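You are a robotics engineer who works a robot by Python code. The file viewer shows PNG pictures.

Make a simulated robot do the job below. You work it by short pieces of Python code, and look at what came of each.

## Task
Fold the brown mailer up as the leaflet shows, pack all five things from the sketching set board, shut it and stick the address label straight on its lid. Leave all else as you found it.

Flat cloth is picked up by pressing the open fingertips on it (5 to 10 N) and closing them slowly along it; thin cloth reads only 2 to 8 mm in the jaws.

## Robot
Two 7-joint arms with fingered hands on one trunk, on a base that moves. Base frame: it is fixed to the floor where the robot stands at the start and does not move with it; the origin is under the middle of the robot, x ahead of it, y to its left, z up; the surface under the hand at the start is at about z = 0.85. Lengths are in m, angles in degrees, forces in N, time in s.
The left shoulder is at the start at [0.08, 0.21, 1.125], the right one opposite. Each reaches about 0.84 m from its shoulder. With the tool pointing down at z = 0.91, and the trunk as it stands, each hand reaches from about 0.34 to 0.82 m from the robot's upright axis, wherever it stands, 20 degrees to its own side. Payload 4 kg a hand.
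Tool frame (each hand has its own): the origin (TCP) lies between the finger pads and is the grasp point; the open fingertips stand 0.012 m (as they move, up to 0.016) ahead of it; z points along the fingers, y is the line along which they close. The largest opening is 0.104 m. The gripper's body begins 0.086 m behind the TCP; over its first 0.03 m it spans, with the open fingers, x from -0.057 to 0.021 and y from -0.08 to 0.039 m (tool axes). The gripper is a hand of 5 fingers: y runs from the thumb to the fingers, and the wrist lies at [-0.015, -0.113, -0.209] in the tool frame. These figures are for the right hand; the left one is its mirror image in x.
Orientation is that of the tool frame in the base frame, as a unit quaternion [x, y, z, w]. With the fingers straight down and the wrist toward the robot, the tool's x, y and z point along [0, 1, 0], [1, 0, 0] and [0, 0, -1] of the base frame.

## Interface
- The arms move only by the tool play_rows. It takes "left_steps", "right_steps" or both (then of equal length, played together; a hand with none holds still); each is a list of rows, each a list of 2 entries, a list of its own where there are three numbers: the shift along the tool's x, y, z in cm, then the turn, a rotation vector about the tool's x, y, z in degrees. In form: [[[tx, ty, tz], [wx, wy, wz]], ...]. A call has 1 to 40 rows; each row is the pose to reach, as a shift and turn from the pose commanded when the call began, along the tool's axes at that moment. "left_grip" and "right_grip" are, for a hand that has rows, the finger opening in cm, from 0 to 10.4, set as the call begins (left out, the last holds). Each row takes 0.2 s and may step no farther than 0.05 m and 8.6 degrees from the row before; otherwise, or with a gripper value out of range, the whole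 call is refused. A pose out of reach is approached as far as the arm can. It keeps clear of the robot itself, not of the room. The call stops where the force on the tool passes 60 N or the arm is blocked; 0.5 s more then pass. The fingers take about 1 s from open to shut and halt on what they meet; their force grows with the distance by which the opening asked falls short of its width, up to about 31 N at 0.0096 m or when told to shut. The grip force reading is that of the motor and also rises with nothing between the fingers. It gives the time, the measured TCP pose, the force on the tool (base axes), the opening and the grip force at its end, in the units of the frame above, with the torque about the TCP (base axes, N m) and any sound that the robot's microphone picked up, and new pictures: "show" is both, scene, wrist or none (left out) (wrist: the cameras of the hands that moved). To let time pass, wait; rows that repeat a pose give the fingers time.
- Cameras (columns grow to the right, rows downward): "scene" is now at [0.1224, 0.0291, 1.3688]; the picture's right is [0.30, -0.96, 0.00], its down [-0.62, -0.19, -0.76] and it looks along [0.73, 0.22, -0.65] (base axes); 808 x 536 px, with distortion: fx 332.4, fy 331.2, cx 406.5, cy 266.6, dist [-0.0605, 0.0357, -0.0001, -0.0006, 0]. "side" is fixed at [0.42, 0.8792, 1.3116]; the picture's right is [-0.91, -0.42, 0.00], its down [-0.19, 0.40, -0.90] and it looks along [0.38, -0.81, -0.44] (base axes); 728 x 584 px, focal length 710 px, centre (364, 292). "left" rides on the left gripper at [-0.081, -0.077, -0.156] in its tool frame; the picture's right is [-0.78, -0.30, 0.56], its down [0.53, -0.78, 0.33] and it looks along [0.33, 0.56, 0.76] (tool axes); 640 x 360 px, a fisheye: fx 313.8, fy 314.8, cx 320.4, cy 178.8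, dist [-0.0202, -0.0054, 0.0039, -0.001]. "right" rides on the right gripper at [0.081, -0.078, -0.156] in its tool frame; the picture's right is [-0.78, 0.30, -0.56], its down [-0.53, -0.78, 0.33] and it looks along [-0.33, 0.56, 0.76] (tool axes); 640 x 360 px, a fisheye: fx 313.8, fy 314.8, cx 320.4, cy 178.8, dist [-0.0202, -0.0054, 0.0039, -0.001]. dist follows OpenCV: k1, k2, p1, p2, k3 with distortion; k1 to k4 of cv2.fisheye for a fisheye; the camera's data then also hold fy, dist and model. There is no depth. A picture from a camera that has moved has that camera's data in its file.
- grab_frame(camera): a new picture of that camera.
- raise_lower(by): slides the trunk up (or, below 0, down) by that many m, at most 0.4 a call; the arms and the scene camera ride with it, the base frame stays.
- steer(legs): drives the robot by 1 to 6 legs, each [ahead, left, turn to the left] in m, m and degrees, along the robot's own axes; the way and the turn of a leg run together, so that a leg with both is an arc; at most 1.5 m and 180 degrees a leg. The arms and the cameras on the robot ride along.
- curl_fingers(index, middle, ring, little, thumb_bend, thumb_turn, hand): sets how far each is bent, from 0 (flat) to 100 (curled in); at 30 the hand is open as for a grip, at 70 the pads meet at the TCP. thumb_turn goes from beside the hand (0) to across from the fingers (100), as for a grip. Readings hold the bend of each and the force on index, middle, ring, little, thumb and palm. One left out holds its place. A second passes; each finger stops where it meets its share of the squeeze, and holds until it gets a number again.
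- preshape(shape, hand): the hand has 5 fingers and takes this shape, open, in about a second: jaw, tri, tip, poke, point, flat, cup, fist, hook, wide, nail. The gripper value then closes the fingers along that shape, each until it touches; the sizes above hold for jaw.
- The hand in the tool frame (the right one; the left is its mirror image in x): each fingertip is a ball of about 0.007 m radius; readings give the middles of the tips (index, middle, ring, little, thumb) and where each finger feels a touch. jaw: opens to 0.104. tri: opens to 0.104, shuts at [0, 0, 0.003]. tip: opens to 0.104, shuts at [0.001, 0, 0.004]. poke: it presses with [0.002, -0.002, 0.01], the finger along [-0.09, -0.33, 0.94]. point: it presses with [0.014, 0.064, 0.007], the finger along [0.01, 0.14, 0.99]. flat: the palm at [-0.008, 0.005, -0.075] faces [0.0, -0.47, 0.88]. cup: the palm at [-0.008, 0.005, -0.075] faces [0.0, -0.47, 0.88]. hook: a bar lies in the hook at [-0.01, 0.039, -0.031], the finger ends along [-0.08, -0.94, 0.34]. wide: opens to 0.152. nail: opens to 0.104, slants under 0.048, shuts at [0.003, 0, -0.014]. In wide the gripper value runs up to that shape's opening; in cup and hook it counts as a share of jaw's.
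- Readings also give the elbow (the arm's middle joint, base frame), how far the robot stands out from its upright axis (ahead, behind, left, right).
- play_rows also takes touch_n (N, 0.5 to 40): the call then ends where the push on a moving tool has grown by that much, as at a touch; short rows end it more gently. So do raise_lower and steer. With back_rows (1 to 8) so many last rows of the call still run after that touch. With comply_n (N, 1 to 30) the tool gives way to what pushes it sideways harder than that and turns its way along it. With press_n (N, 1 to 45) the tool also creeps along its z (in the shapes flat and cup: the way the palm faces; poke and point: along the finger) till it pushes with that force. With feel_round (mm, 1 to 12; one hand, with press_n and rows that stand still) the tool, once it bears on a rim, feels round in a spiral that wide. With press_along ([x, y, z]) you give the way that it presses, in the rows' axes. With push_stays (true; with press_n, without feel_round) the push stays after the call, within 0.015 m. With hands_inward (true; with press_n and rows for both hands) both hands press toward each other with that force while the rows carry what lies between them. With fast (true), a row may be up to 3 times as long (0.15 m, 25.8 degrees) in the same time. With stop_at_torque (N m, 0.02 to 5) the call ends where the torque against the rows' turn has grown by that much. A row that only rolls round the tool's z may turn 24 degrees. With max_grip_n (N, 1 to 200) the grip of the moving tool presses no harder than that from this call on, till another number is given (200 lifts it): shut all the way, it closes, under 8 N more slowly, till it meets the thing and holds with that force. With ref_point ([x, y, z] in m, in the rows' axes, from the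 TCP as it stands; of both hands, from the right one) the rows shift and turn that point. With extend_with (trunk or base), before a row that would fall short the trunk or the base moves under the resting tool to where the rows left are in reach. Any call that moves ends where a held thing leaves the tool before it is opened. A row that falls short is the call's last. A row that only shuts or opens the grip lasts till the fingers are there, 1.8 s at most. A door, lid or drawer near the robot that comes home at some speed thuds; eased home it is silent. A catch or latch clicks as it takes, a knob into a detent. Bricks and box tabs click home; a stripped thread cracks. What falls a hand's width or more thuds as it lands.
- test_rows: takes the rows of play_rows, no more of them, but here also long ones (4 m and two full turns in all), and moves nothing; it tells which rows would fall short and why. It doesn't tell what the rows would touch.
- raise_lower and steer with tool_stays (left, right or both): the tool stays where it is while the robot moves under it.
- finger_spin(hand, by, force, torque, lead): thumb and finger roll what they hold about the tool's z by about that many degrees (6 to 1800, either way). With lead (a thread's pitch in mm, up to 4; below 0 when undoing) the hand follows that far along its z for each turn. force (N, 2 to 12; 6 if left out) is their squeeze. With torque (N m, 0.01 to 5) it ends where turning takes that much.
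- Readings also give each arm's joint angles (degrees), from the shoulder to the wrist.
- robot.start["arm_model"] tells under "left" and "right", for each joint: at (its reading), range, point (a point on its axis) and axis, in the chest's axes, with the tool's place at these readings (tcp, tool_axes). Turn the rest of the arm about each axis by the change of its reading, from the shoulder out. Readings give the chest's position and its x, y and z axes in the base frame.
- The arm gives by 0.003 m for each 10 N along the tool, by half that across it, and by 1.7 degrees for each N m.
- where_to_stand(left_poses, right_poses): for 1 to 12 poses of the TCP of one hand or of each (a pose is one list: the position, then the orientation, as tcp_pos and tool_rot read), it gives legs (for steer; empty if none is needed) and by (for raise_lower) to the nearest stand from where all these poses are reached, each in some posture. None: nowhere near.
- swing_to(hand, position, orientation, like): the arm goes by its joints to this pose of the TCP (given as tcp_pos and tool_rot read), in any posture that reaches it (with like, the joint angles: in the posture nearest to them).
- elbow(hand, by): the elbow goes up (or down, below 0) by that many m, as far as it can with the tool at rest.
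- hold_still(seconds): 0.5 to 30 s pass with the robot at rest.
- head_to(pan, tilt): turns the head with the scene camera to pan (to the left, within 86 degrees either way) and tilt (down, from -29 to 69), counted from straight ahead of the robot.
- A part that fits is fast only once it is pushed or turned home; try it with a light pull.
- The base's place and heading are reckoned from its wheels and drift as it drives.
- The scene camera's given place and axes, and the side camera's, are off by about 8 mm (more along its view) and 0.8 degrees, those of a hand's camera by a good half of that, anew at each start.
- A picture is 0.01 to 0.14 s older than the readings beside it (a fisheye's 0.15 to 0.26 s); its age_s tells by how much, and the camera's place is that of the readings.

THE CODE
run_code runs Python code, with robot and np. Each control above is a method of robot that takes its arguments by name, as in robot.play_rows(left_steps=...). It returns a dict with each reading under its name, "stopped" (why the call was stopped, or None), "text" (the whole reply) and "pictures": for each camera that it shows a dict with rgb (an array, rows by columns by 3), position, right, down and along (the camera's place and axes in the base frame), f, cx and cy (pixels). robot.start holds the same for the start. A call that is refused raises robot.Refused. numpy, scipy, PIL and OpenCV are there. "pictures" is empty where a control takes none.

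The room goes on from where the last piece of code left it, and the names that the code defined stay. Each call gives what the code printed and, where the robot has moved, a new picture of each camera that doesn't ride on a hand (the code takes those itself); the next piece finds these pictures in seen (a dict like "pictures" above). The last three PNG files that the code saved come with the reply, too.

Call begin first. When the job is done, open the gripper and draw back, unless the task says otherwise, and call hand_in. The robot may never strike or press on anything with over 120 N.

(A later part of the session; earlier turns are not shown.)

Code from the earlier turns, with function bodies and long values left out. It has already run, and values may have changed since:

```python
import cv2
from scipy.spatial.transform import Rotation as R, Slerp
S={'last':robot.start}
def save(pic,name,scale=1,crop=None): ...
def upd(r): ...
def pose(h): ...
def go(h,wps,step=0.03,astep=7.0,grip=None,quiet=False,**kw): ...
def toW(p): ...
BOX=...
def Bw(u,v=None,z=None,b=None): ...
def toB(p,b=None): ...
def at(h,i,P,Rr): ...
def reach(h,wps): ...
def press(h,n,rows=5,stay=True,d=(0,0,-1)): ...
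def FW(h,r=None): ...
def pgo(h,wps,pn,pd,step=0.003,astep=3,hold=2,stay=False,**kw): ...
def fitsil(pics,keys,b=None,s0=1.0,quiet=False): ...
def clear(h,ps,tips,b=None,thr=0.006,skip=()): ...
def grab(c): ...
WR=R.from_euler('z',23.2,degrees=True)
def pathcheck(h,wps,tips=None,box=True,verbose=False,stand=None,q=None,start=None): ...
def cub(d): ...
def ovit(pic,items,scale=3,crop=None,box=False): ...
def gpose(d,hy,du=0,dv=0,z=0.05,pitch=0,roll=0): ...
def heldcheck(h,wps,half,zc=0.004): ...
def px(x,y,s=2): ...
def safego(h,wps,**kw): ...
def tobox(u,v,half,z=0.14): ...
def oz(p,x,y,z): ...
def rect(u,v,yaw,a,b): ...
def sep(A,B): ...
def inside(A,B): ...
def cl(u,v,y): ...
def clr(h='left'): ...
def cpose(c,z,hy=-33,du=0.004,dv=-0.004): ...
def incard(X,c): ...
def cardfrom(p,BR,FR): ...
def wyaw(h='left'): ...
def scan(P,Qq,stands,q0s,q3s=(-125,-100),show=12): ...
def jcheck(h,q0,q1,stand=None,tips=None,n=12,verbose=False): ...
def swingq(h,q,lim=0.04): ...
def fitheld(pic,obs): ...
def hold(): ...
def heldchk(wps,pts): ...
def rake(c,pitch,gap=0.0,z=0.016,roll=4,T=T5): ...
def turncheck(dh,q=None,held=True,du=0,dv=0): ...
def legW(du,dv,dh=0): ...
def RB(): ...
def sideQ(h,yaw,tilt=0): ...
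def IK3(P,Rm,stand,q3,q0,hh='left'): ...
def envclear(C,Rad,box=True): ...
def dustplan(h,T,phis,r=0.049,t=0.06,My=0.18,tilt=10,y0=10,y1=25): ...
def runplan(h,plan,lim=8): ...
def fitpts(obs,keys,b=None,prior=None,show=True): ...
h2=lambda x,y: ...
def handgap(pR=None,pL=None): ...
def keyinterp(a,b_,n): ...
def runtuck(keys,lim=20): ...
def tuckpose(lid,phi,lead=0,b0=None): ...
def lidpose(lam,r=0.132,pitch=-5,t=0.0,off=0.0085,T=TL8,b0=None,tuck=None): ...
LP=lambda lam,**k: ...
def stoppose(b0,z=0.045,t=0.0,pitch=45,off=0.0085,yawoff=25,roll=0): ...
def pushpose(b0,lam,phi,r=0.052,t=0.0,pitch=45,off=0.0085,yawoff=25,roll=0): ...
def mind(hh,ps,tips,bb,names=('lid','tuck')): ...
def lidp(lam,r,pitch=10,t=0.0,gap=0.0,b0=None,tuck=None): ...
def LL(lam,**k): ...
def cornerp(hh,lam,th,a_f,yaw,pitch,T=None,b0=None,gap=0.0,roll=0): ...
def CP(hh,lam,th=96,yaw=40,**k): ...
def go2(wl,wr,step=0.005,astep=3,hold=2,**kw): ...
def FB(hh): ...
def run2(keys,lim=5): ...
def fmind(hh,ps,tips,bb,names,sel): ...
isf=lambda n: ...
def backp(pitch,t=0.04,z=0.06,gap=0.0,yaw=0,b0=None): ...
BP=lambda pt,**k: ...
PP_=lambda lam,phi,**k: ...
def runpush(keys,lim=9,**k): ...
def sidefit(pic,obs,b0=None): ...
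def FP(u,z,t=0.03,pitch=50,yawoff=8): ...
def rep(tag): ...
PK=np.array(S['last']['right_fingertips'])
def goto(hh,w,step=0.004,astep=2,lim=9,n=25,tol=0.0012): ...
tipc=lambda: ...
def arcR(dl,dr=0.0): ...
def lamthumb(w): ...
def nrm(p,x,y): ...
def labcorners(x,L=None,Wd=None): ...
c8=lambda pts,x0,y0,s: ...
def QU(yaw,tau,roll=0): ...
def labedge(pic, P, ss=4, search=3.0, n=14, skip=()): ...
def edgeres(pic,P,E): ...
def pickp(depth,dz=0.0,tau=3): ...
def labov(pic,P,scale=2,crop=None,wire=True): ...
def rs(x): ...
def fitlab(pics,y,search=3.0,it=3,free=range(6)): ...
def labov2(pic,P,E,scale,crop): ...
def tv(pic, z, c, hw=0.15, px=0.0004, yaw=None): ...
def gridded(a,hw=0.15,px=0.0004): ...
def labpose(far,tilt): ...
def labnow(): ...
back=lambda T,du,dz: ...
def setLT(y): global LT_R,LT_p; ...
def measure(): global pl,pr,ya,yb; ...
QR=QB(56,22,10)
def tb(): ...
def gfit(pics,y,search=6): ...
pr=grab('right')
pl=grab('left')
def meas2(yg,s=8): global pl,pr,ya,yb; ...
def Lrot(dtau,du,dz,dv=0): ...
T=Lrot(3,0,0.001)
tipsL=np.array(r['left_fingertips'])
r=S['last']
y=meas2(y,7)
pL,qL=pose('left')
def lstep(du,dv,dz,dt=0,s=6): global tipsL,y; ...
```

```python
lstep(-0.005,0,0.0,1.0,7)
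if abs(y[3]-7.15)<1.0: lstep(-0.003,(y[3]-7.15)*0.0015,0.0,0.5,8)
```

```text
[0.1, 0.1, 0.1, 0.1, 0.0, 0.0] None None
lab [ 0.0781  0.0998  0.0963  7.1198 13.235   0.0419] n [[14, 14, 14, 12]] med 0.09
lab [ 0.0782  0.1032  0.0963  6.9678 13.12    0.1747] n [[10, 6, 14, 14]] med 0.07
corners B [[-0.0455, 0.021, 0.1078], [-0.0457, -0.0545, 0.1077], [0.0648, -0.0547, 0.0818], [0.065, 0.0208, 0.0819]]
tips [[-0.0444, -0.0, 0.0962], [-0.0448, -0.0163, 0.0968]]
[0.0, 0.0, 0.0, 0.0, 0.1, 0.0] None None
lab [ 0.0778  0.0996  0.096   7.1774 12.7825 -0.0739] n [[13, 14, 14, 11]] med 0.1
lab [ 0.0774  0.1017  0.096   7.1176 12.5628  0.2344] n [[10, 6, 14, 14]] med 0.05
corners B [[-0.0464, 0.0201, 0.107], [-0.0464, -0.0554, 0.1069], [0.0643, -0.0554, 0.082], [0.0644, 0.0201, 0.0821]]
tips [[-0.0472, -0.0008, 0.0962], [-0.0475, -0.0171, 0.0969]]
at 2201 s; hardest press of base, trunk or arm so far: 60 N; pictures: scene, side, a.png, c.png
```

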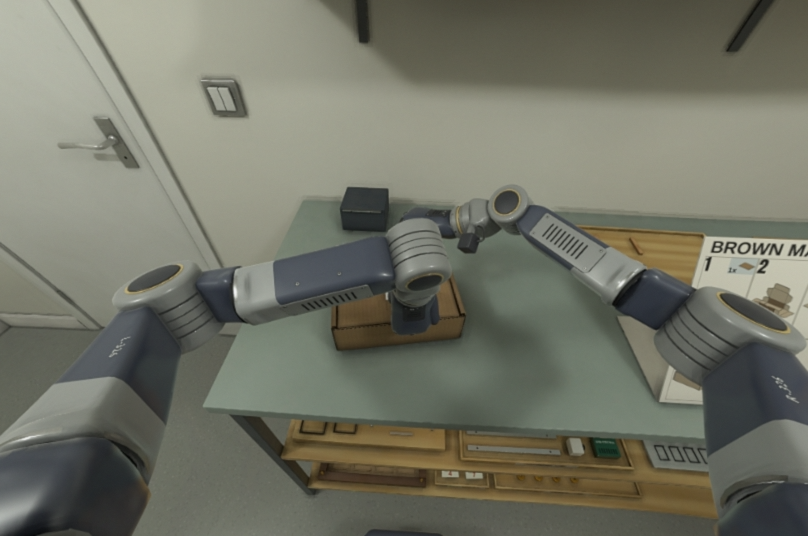

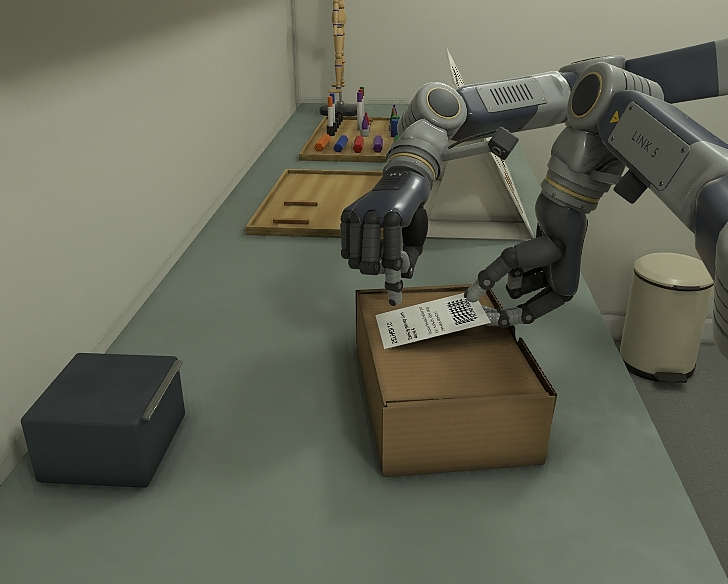

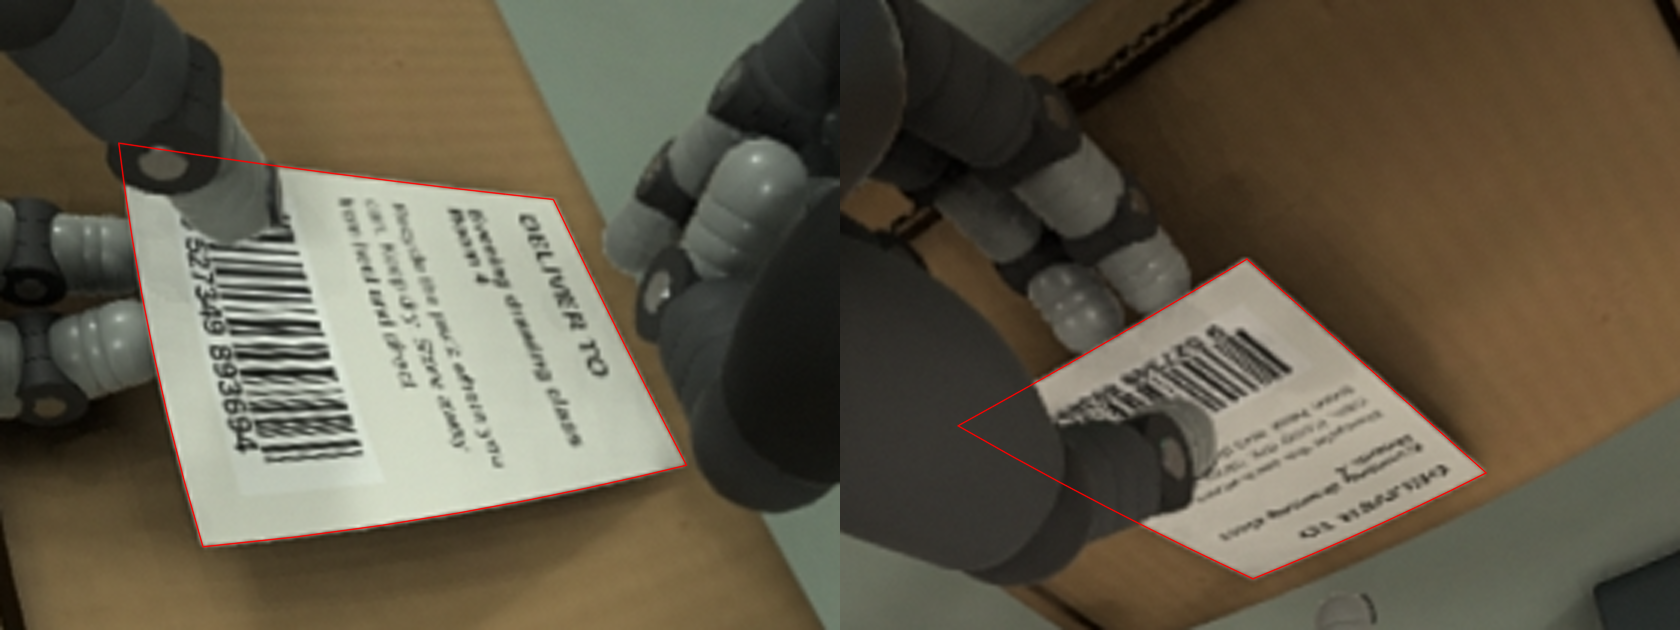

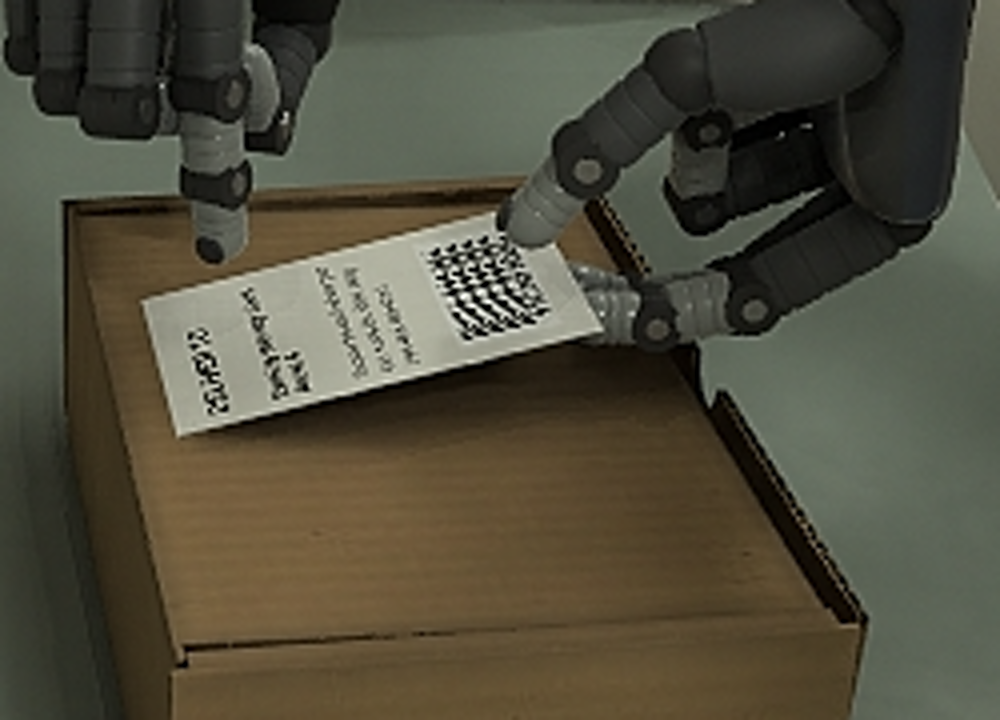

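```python
tipsL=np.array(S['last']['left_fingertips'])
Ta=Lrot(3,-0.002,-0.002); Tb=Lrot(5,-0.013,-0.002)
print(clear('left',Ta,tipsL,thr=0.02),clear('left',Tb,tipsL,thr=0.02),handgap(pL=Ta),handgap(pL=Tb))
r=go('left',[Ta,Tb],step=0.0008,astep=0.6,quiet=True); print(r['stopped']); upd(robot.hold_still(seconds=0.6)); r=S['last']; print(r['left_finger forces'],r.get('left_touch'),r.get('heard'))
y=meas2(np.r_[toW(Bw(0.008,-0.0175,0.080)),7.15,-1,0],10)
```

```text
['front/middle2:9', 'lid/middle2:9', 'tuck/middle2:11'] ['front/middle2:7', 'lid/middle2:10', 'tuck/middle2:10'] (0.037, 'wrist', 'cam') (0.04, 'wrist', 'cam')
None
[0.0, 0.0, 0.0, 0.1, 0.1, 0.0] None None
lab [ 0.0804  0.1002  0.082   6.9629 -1.2036  0.0508] n [[14, 14, 14, 12]] med 0.11
lab [ 0.0804  0.1014  0.0804  6.6741 -1.4725 -0.11  ] n [[14, 9, 14, 14]] med 0.06
corners B [[-0.0447, 0.0203, 0.0784], [-0.0452, -0.0552, 0.0784], [0.0683, -0.0559, 0.081], [0.0687, 0.0196, 0.081]]
at 2205 s; hardest press of base, trunk or arm so far: 60 N; pictures: scene, side, a.png, c.png
```

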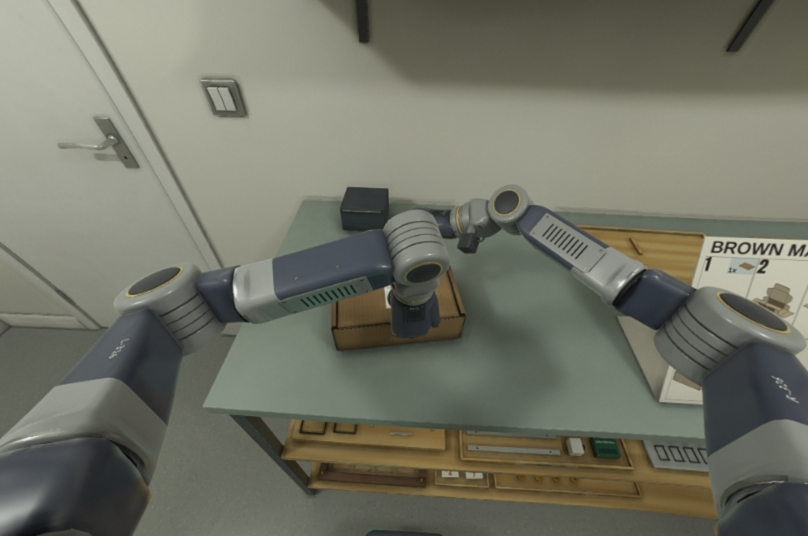

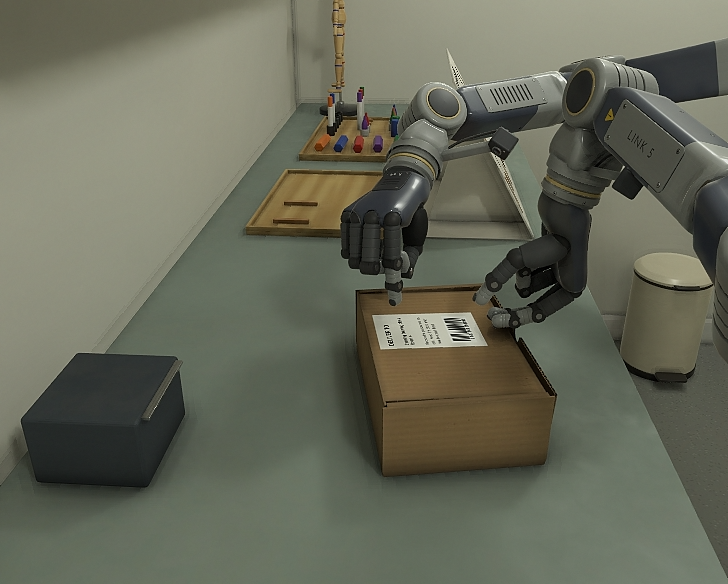

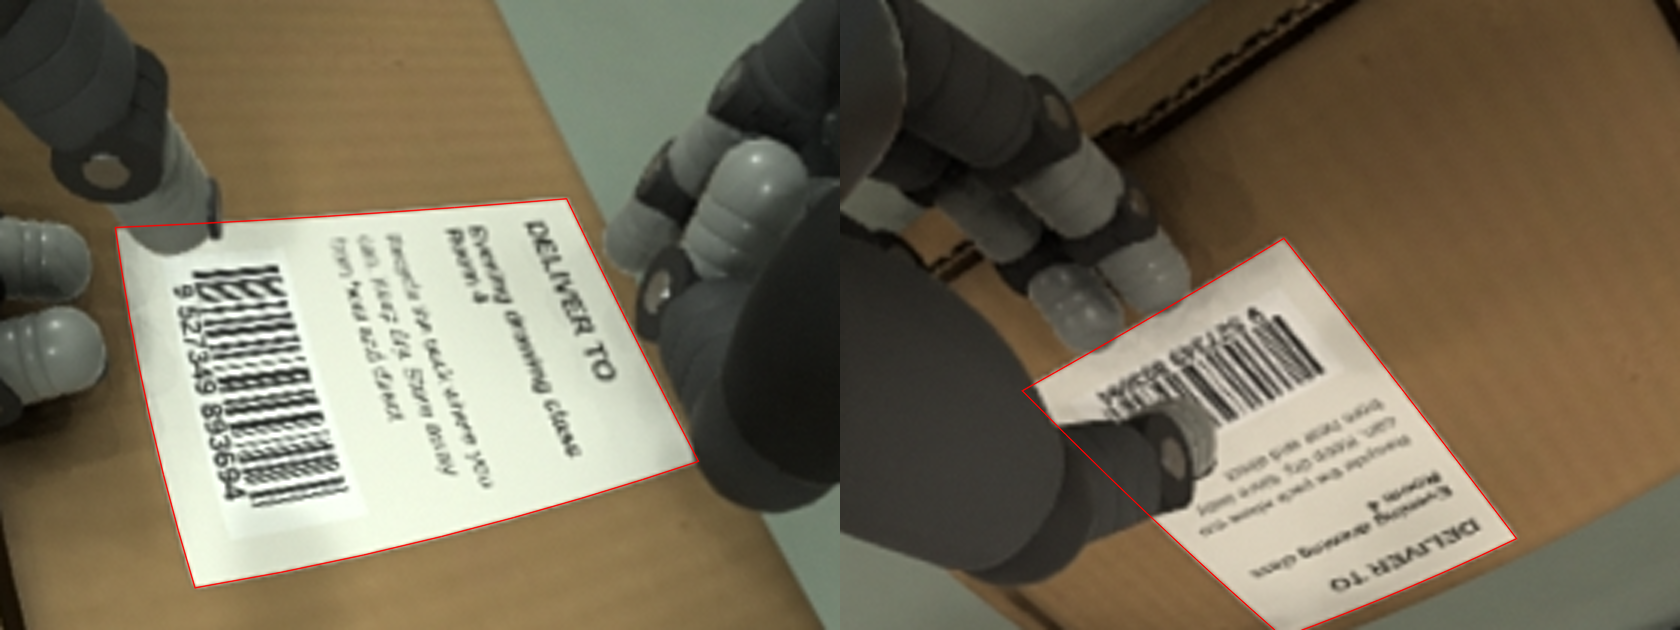

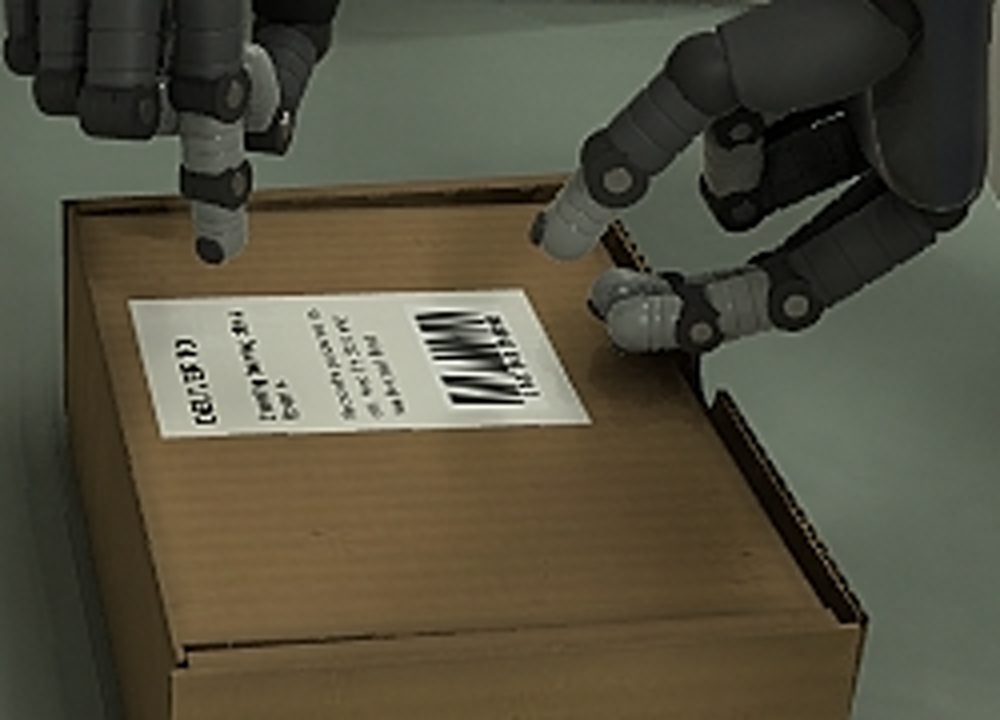

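```python
TL=pose('left')
wps=[back(TL,-0.008,0.02),back(TL,-0.035,0.06)]
print([handgap(pL=w) for w in wps])
safego('left',wps,box=False,step=0.006)
Ac=at('right',PK[0],Bw(0.012,-0.0175,0.10),QR); Ad=at('right',PK[0],Bw(0.012,-0.0175,0.078),QR)
print(handgap(pR=Ac),handgap(pR=Ad),clear('right',Ad,S['last']['right_fingertips'],thr=0.02))
pathcheck('right',[Ac,Ad],box=False)
upd(robot.hold_still(seconds=0.5)); y=meas2(y,5)
```

```text
[(0.043, 'palm', 'cam'), (0.059, 'palm', 'cam')]
path {} err 0.0 q [12, 78, -72, 98, 64, -107, -92] el [-0.12  0.37  0.28]
 at [-0.0253  0.1002  0.1651] [13, 84, -78, 99, 70, -101, -89]  
(0.038, 'little2', 'cam') (0.031, 'little2', 'cam') ['lid/index3:-4']
path {} err 0.0 q [27, 70, -87, 66, 117, -40, -46] el [-0.19 -0.27  0.25]
lab [ 0.0805  0.1003  0.0818  7.0006 -1.296   0.1203] n [[14, 14, 14, 14]] med 0.1
lab [ 0.0783  0.102   0.0821  6.8644 -1.4117  0.2181] n [[14, 14, 14, 14]] med 0.05
corners B [[-0.0458, 0.0206, 0.0792], [-0.0461, -0.0549, 0.079], [0.0674, -0.0553, 0.0817], [0.0677, 0.0202, 0.0819]]
at 2209 s; hardest press of base, trunk or arm so far: 60 N; pictures: scene, side, a.png, c.png
```

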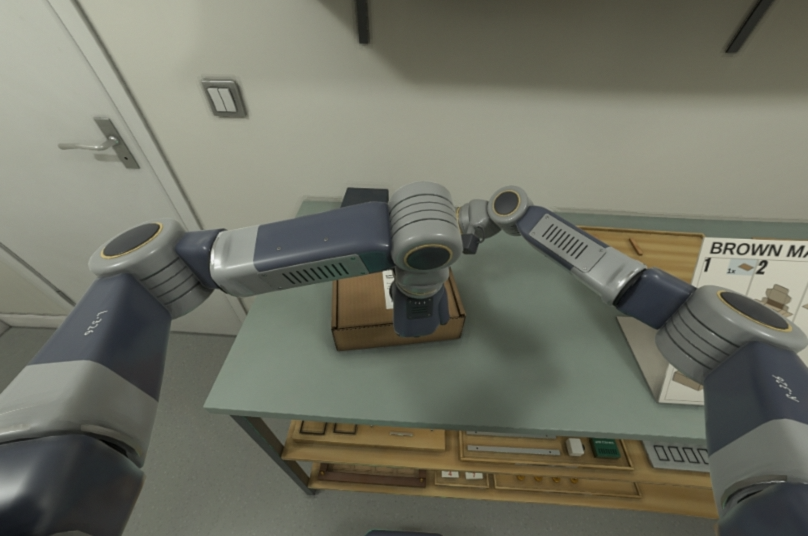

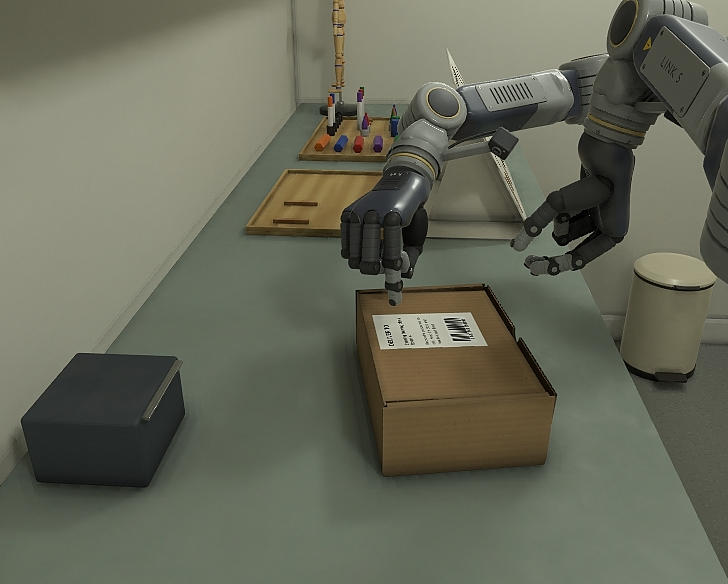

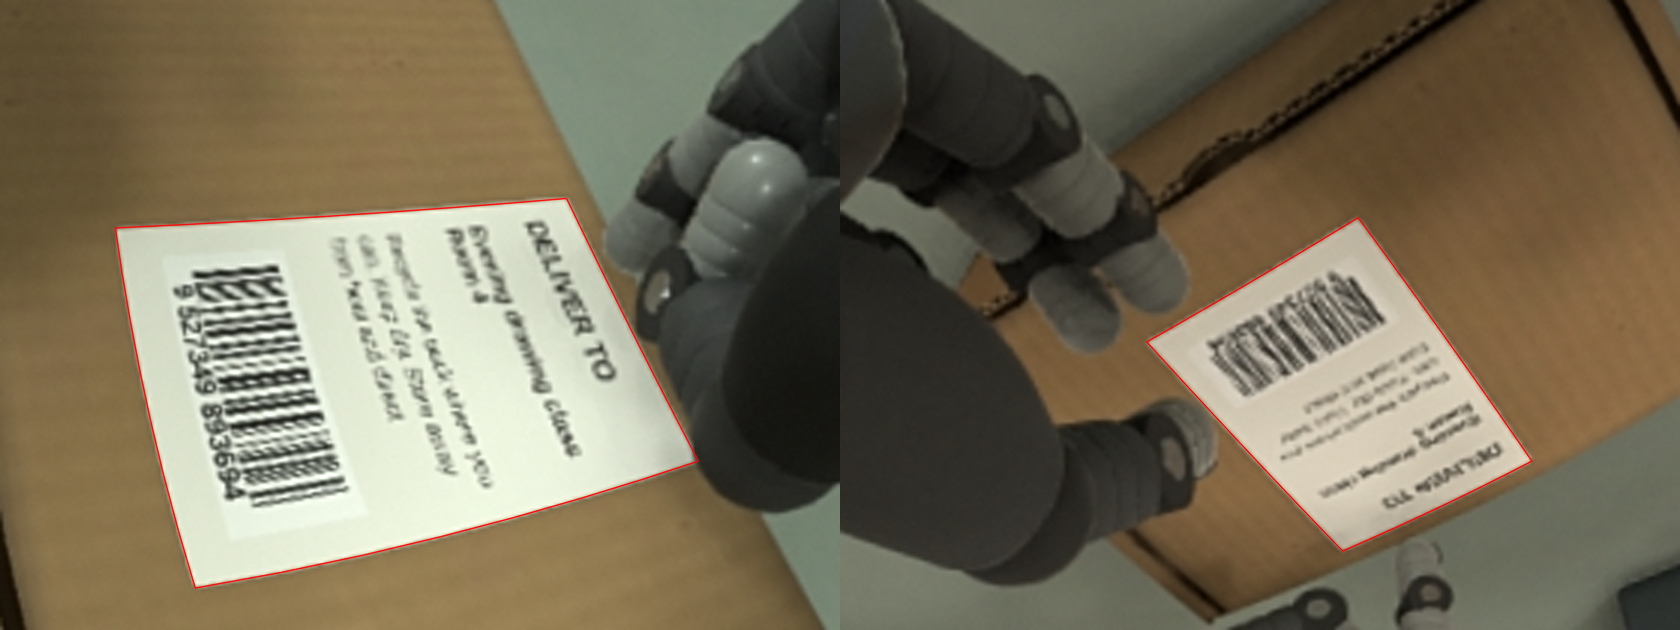

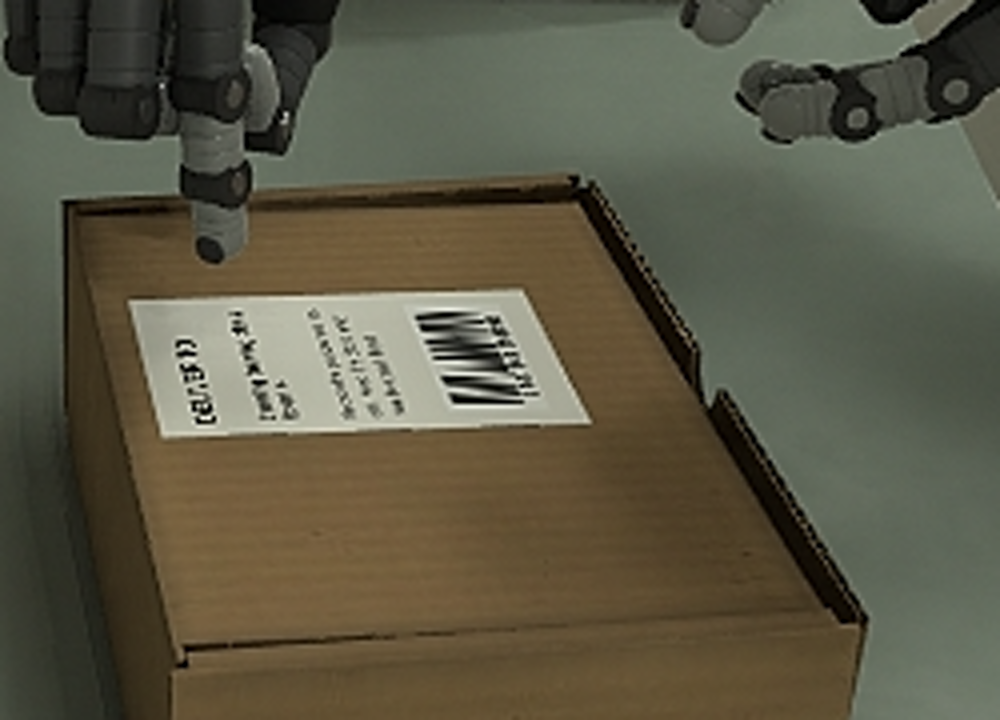

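```python
TL=pose('left'); Rb=WR*R.from_euler('z',BOX['yaw'],degrees=True)
w=(TL[0]+Rb.apply([0.0,0.11,0.03]),TL[1]); safego('left',[w],box=False,step=0.015)
def tip(u,v,z): return at('right',[0.002,-0.0005,0.003],Bw(u,v,z),QR)
print(handgap(pR=tip(-0.04,0.015,0.085)))
safego('right',[tip(-0.015,-0.0175,0.11),tip(-0.015,-0.0175,0.094)],box=False,step=0.008)
r=go('right',[tip(-0.015,-0.0175,0.080)],step=0.0008,quiet=True,touch_n=0.9); upd(robot.hold_still(seconds=0.5)); r=S['last']
print(tb(),np.round(FW('right'),2),r['right_finger forces'],r.get('right_touch'),r.get('heard'))
y=meas2(y,5)
```

```text
path {} err 0.0 q [34, 84, -72, 113, 76, -105, -97] el [-0.16  0.47  0.32]
 at [-0.0371  0.2082  0.1949] [36, 91, -76, 113, 80, -99, -95]  
(0.092, 'middle3', 'palm')
path {} err 0.0 q [32, 72, -90, 75, 115, -38, -40] el [-0.21 -0.3   0.26]
 at [0.0566 0.0953 0.099 ] [33, 72, -89, 76, 115, -38, -40]  
[-0.0146 -0.0185  0.0848] [ 0.15 -0.44  1.53] [1.7, 0.0, 0.1, 0.1, 0.0, 0.0] [[-0.0029, -0.0002, 0.009], None, None, None, None] None
lab [ 0.0761  0.0958  0.0869  4.9697 -3.5282 -3.338 ] n [[14, 2, 0, 9]] med 0.11
lab [ 0.0816  0.0955  0.0847 12.5117  0.0071  6.5017] n [[5, 0, 14, 1]] med 0.06
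corners B [[-0.0482, 0.0134, 0.0836], [-0.046, -0.062, 0.0815], [0.0674, -0.0589, 0.085], [0.0652, 0.0166, 0.0871]]
at 2218 s; hardest press of base, trunk or arm so far: 60 N; pictures: scene, side, a.png, c.png
```

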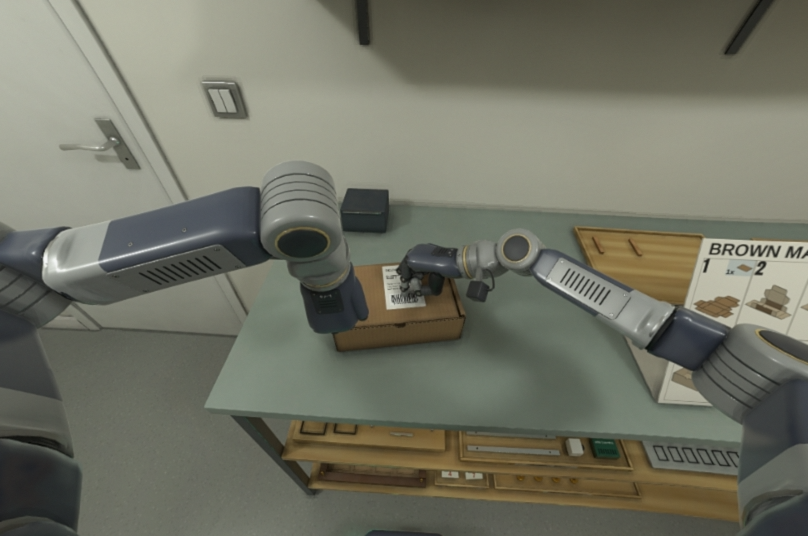

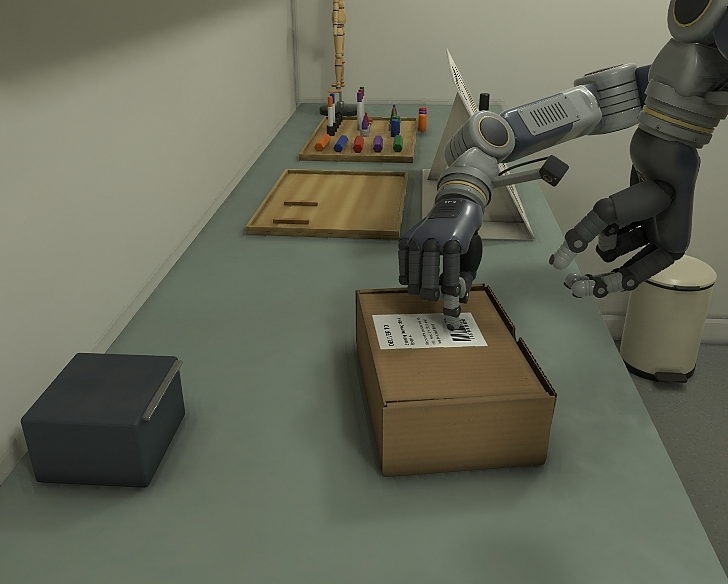

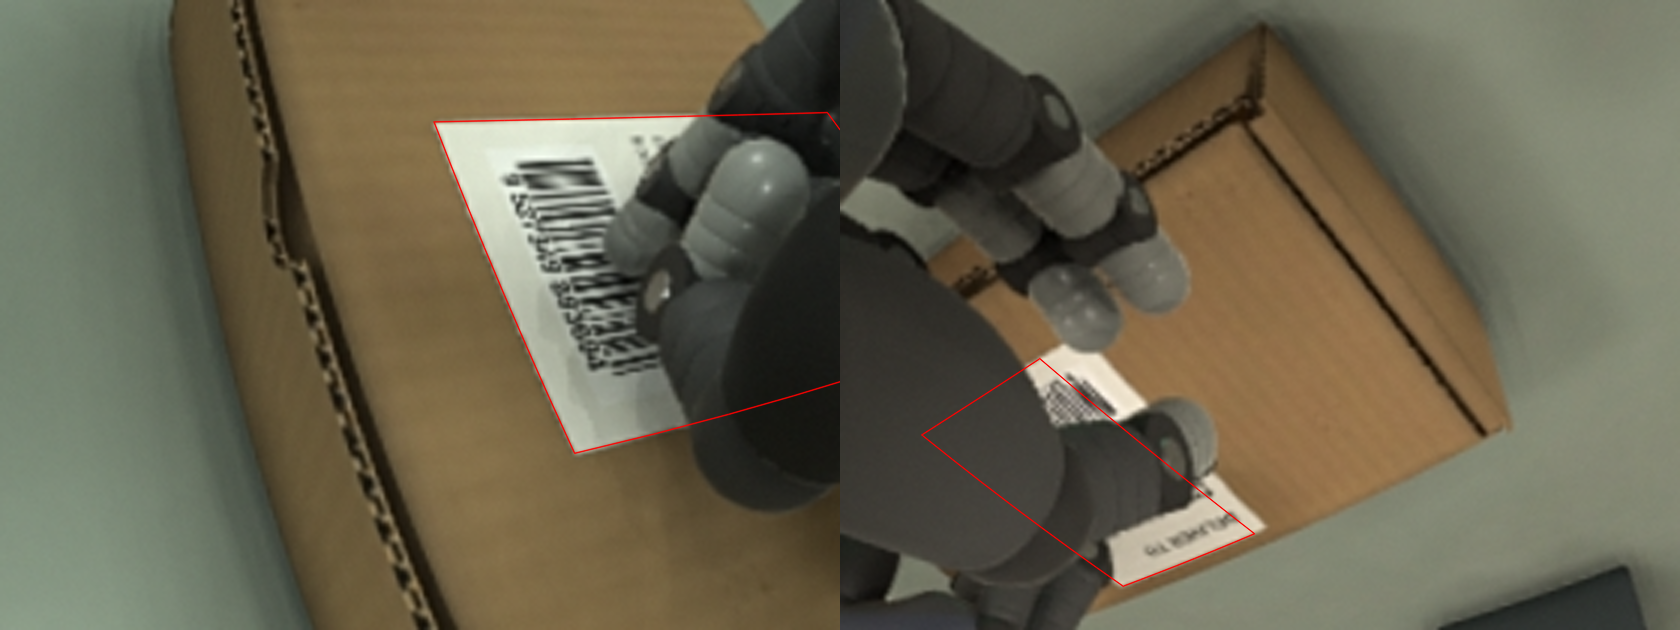

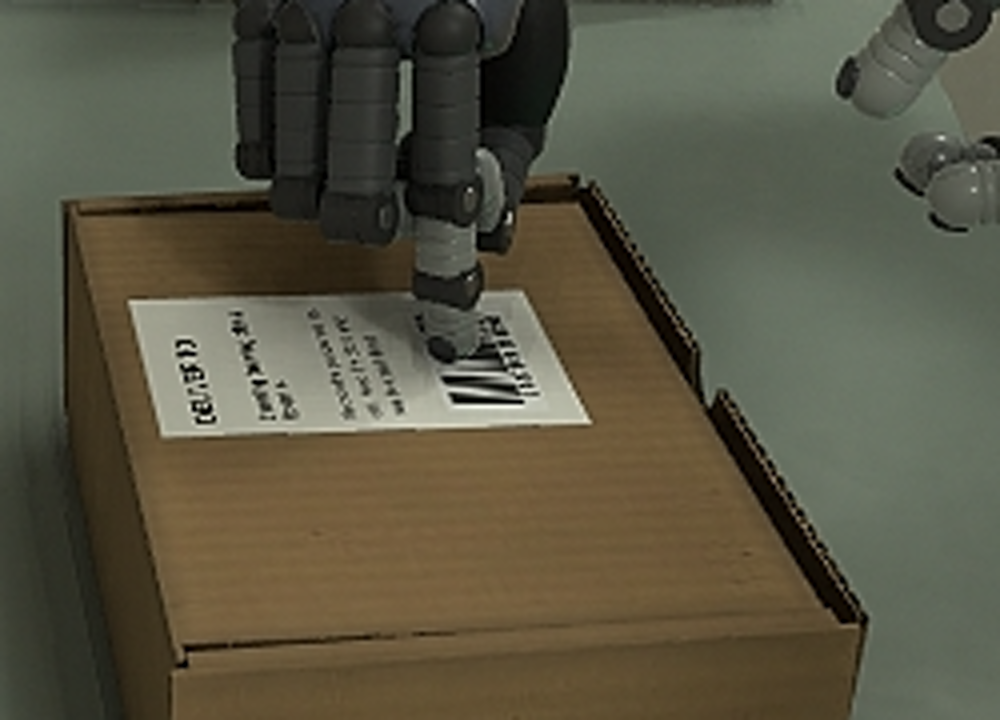

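```python
sd0=grab('side')
p,q=pose('right'); r=pgo('right',[(p+Rb.apply([-0.009,0,0]),q)],1.3,(0,0,-1),step=0.0009,hold=3)
print(r['stopped'],tb(),np.round(FW('right'),2),r['right_finger forces'],r.get('right_touch'),r.get('heard'))
sd1=grab('side')
def cmp(a,b,crop=(340,260,590,490),sc=3):
    x0,y0_,x1,y1=crop; A=a['rgb'][y0_:y1,x0:x1]; B=b['rgb'][y0_:y1,x0:x1]
    D=np.stack([A.mean(2),B.mean(2),B.mean(2)],2).astype(np.uint8)
    return cv2.resize(np.hstack([B,D]),None,fx=sc,fy=sc,interpolation=cv2.INTER_CUBIC)
save(cmp(sd0,sd1),'c')
```

```text
None [-0.0262 -0.0186  0.0836] [ 0.18 -0.04  1.19] [1.5, 0.1, 0.0, 0.0, 0.1, 0.0] [[-0.0024, -0.0006, 0.0088], None, None, None, None] None
at 2221 s; hardest press of base, trunk or arm so far: 60 N; pictures: scene, side, c.png
```

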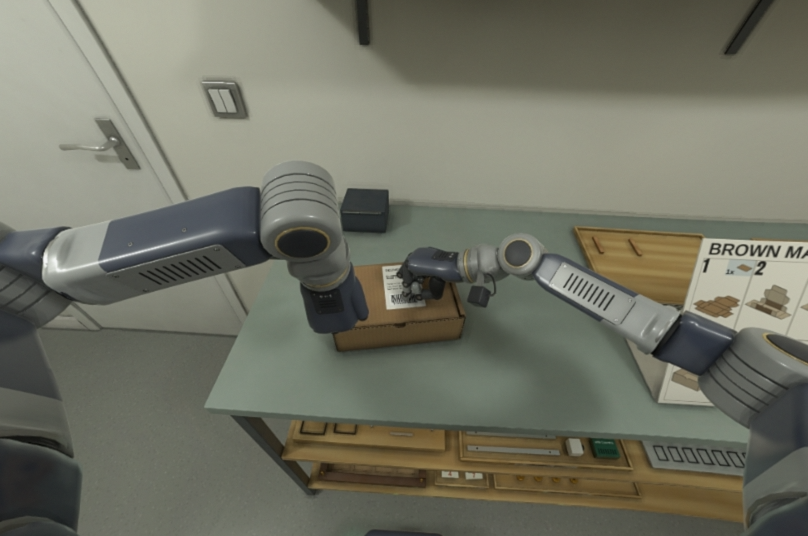

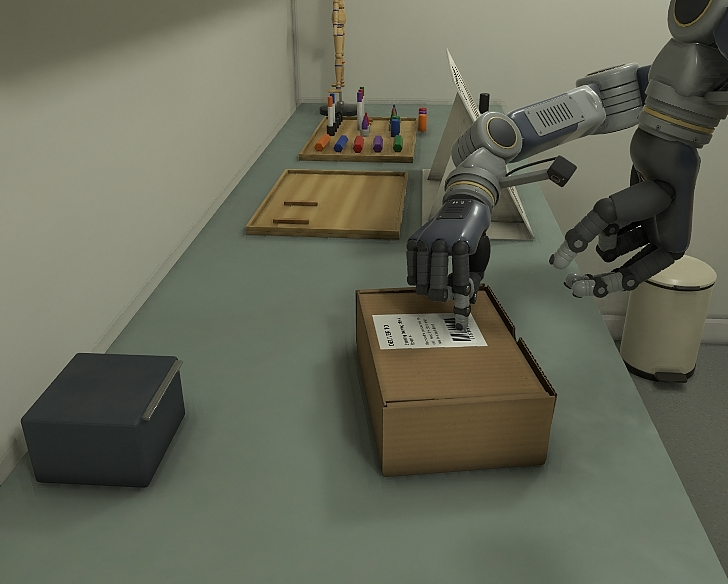

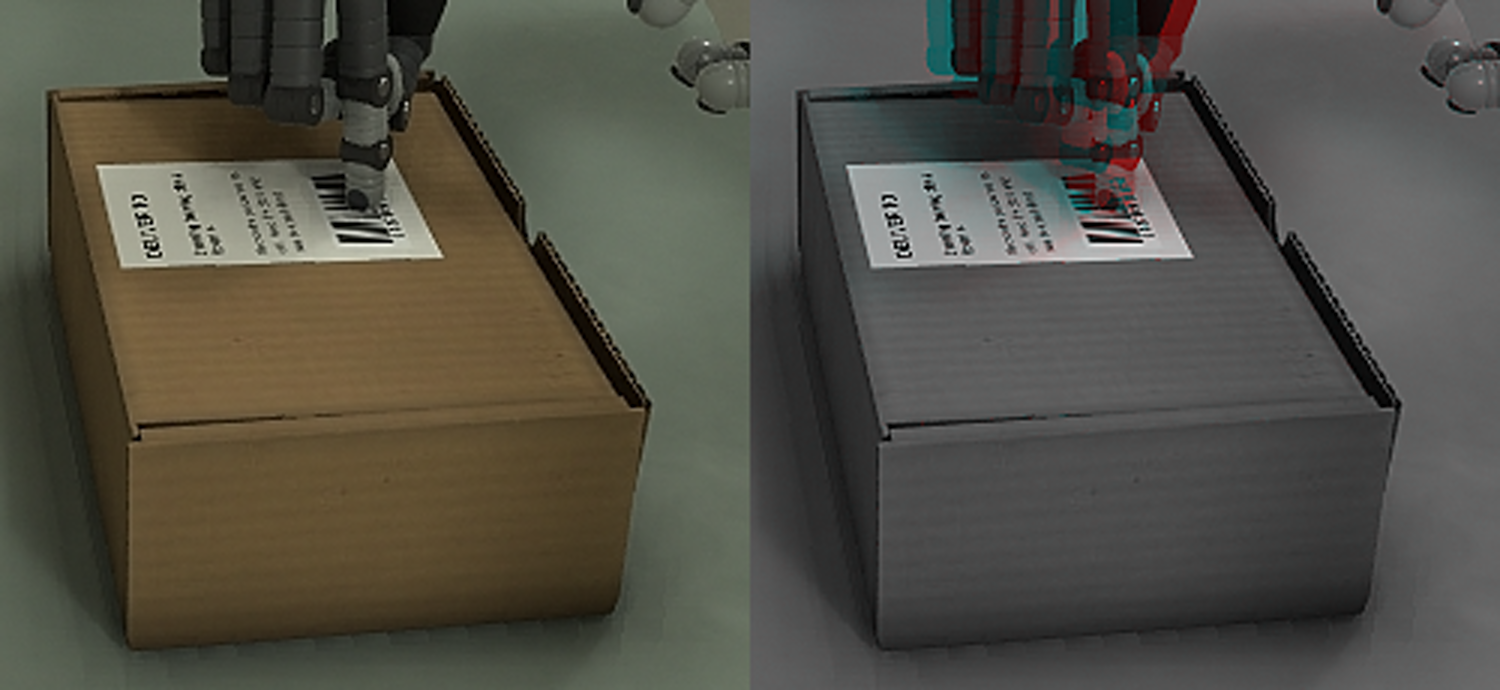

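```python
go('right',[tip(-0.024,-0.0175,0.093),tip(0.011,-0.0175,0.094)],step=0.005,quiet=True)
r=go('right',[tip(0.011,-0.0175,0.080)],step=0.001,quiet=True,touch_n=1.0)
for n in (3.5,7):
    r=press('right',n,rows=8,stay=False); print(n,r['stopped'],tb(),np.round(FW('right'),2),r['right_finger forces'],r.get('right_touch'),r.get('heard'))
sd2=grab('side'); save(cmp(sd0,sd2),'c')
```

```text
3.5 None [ 0.0131 -0.0171  0.0837] [-0.87 -0.8   3.56] [3.8, 0.0, 0.0, 0.1, 0.1, 0.1] [[-0.0034, 0.0027, 0.01], None, None, None, None] None
7 None [ 0.0138 -0.0175  0.0835] [-0.86 -1.27  6.47] [6.9, 0.0, 0.0, 0.0, 0.1, 0.0] [[-0.0024, 0.0026, 0.0099], None, None, None, None] None
at 2230 s; hardest press of base, trunk or arm so far: 60 N; pictures: scene, side, c.png
```

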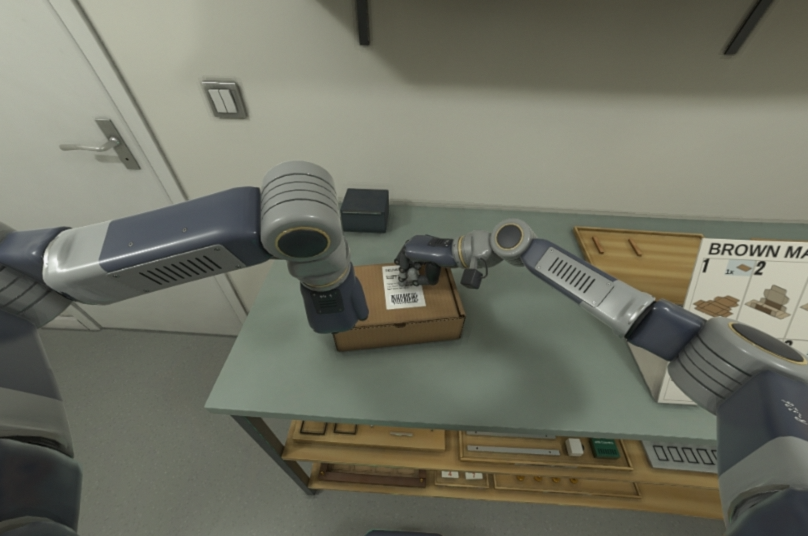

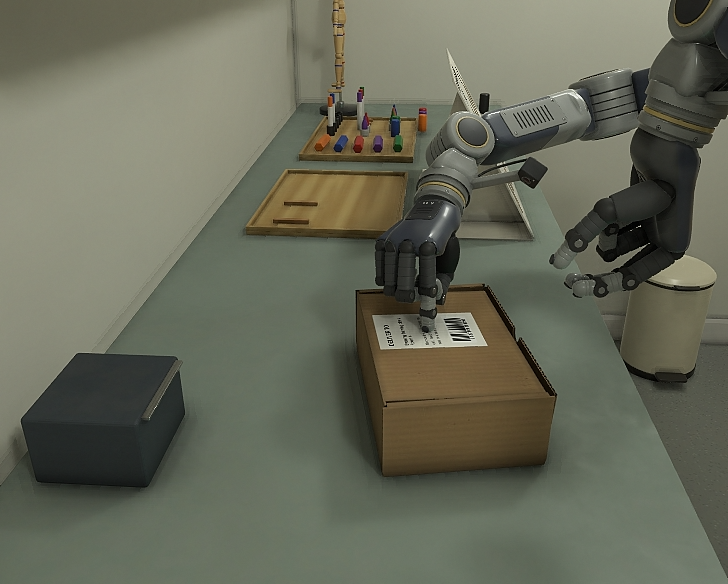

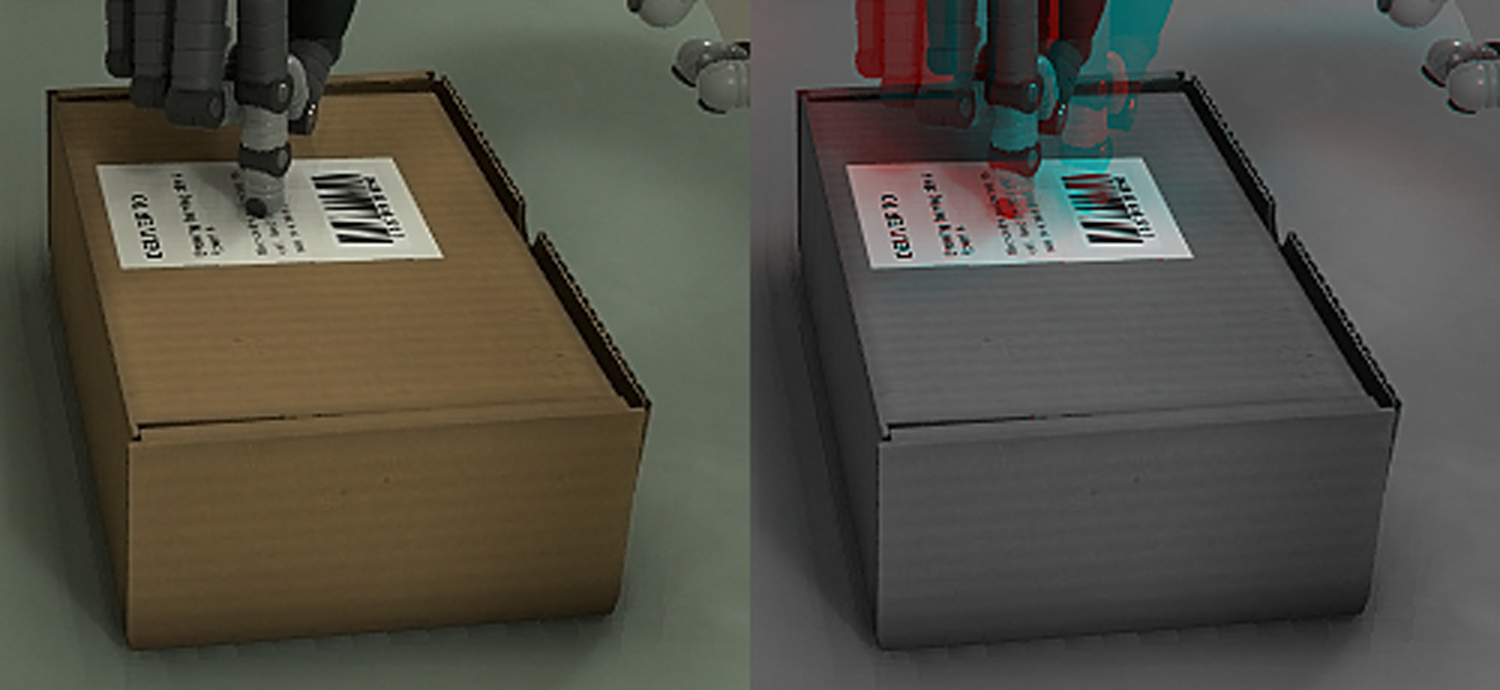

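```python
def dab(u,v,n=6):
    t=tb(); go('right',[tip(t[0],t[1],0.095),tip(u,v,0.095),tip(u,v,0.0895)],step=0.006,quiet=True)
    go('right',[tip(u,v,0.079)],step=0.001,quiet=True,touch_n=1.0)
    r=press('right',n,rows=9,stay=False); print((u,v),r['stopped'],tb(),np.round(FW('right'),1),r['right_finger forces'],r.get('heard'))
pts=[(0.055,-0.0175),(-0.035,-0.0175),(-0.035,-0.044),(0.011,-0.044),(0.055,-0.044),(0.055,0.009),(0.011,0.009),(-0.035,0.009)]
m,_,e=pathcheck('right',[tip(u,v,0.085) for u,v in pts],box=False); print([handgap(pR=tip(u,v,0.085))[0] for u,v in pts])
assert min(v.min() for v in m.values())>0.04 and reach('right',[tip(u,v,0.09) for u,v in pts])
for u,v in pts: dab(u,v)
t=tb(); go('right',[tip(t[0],t[1],0.11)],step=0.006,quiet=True)
sd3=grab('side'); save(cmp(sd0,sd3),'c')
```

```text
path {} err 0.0 q [31, 71, -93, 79, 110, -33, -34] el [-0.21 -0.29  0.26]
[0.145, 0.122, 0.145, 0.16, 0.17, 0.12, 0.108, 0.1]
(0.055, -0.0175) None [ 0.0563 -0.0144  0.0852] [-0.  -0.   5.4] [6.6, 0.1, 0.0, 0.1, 0.0, 0.0] None
(-0.035, -0.0175) None [-0.034  -0.0171  0.0818] [-1.3 -0.9  5.4] [5.1, 0.0, 0.0, 0.0, 0.0, 0.1] None
(-0.035, -0.044) None [-0.0344 -0.0438  0.0843] [-0.6 -0.5  5.8] [6.4, 0.0, 0.0, 0.0, 0.1, 0.0] None
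(0.011, -0.044) None [ 0.0104 -0.0425  0.084 ] [-1.1 -0.4  5.8] [6.6, 0.1, 0.1, 0.0, 0.1, 0.0] None
(0.055, -0.044) None [ 0.0552 -0.0426  0.0846] [-0.1 -0.   5.1] [4.9, 0.0, 0.1, 0.0, 0.0, 0.1] None
(0.055, 0.009) None [0.0574 0.0121 0.0849] [-0.2 -0.8  5.3] [6.6, 0.1, 0.1, 0.1, 0.0, 0.0] None
(0.011, 0.009) None [0.0118 0.0075 0.0838] [-0.1  0.   5.8] [6.4, 0.1, 0.0, 0.1, 0.0, 0.0] None
(-0.035, 0.009) None [-0.0346  0.0101  0.084 ] [-1.  -0.3  5.5] [6.4, 0.0, 0.0, 0.0, 0.0, 0.1] None
at 2284 s; hardest press of base, trunk or arm so far: 60 N; pictures: scene, side, c.png
```

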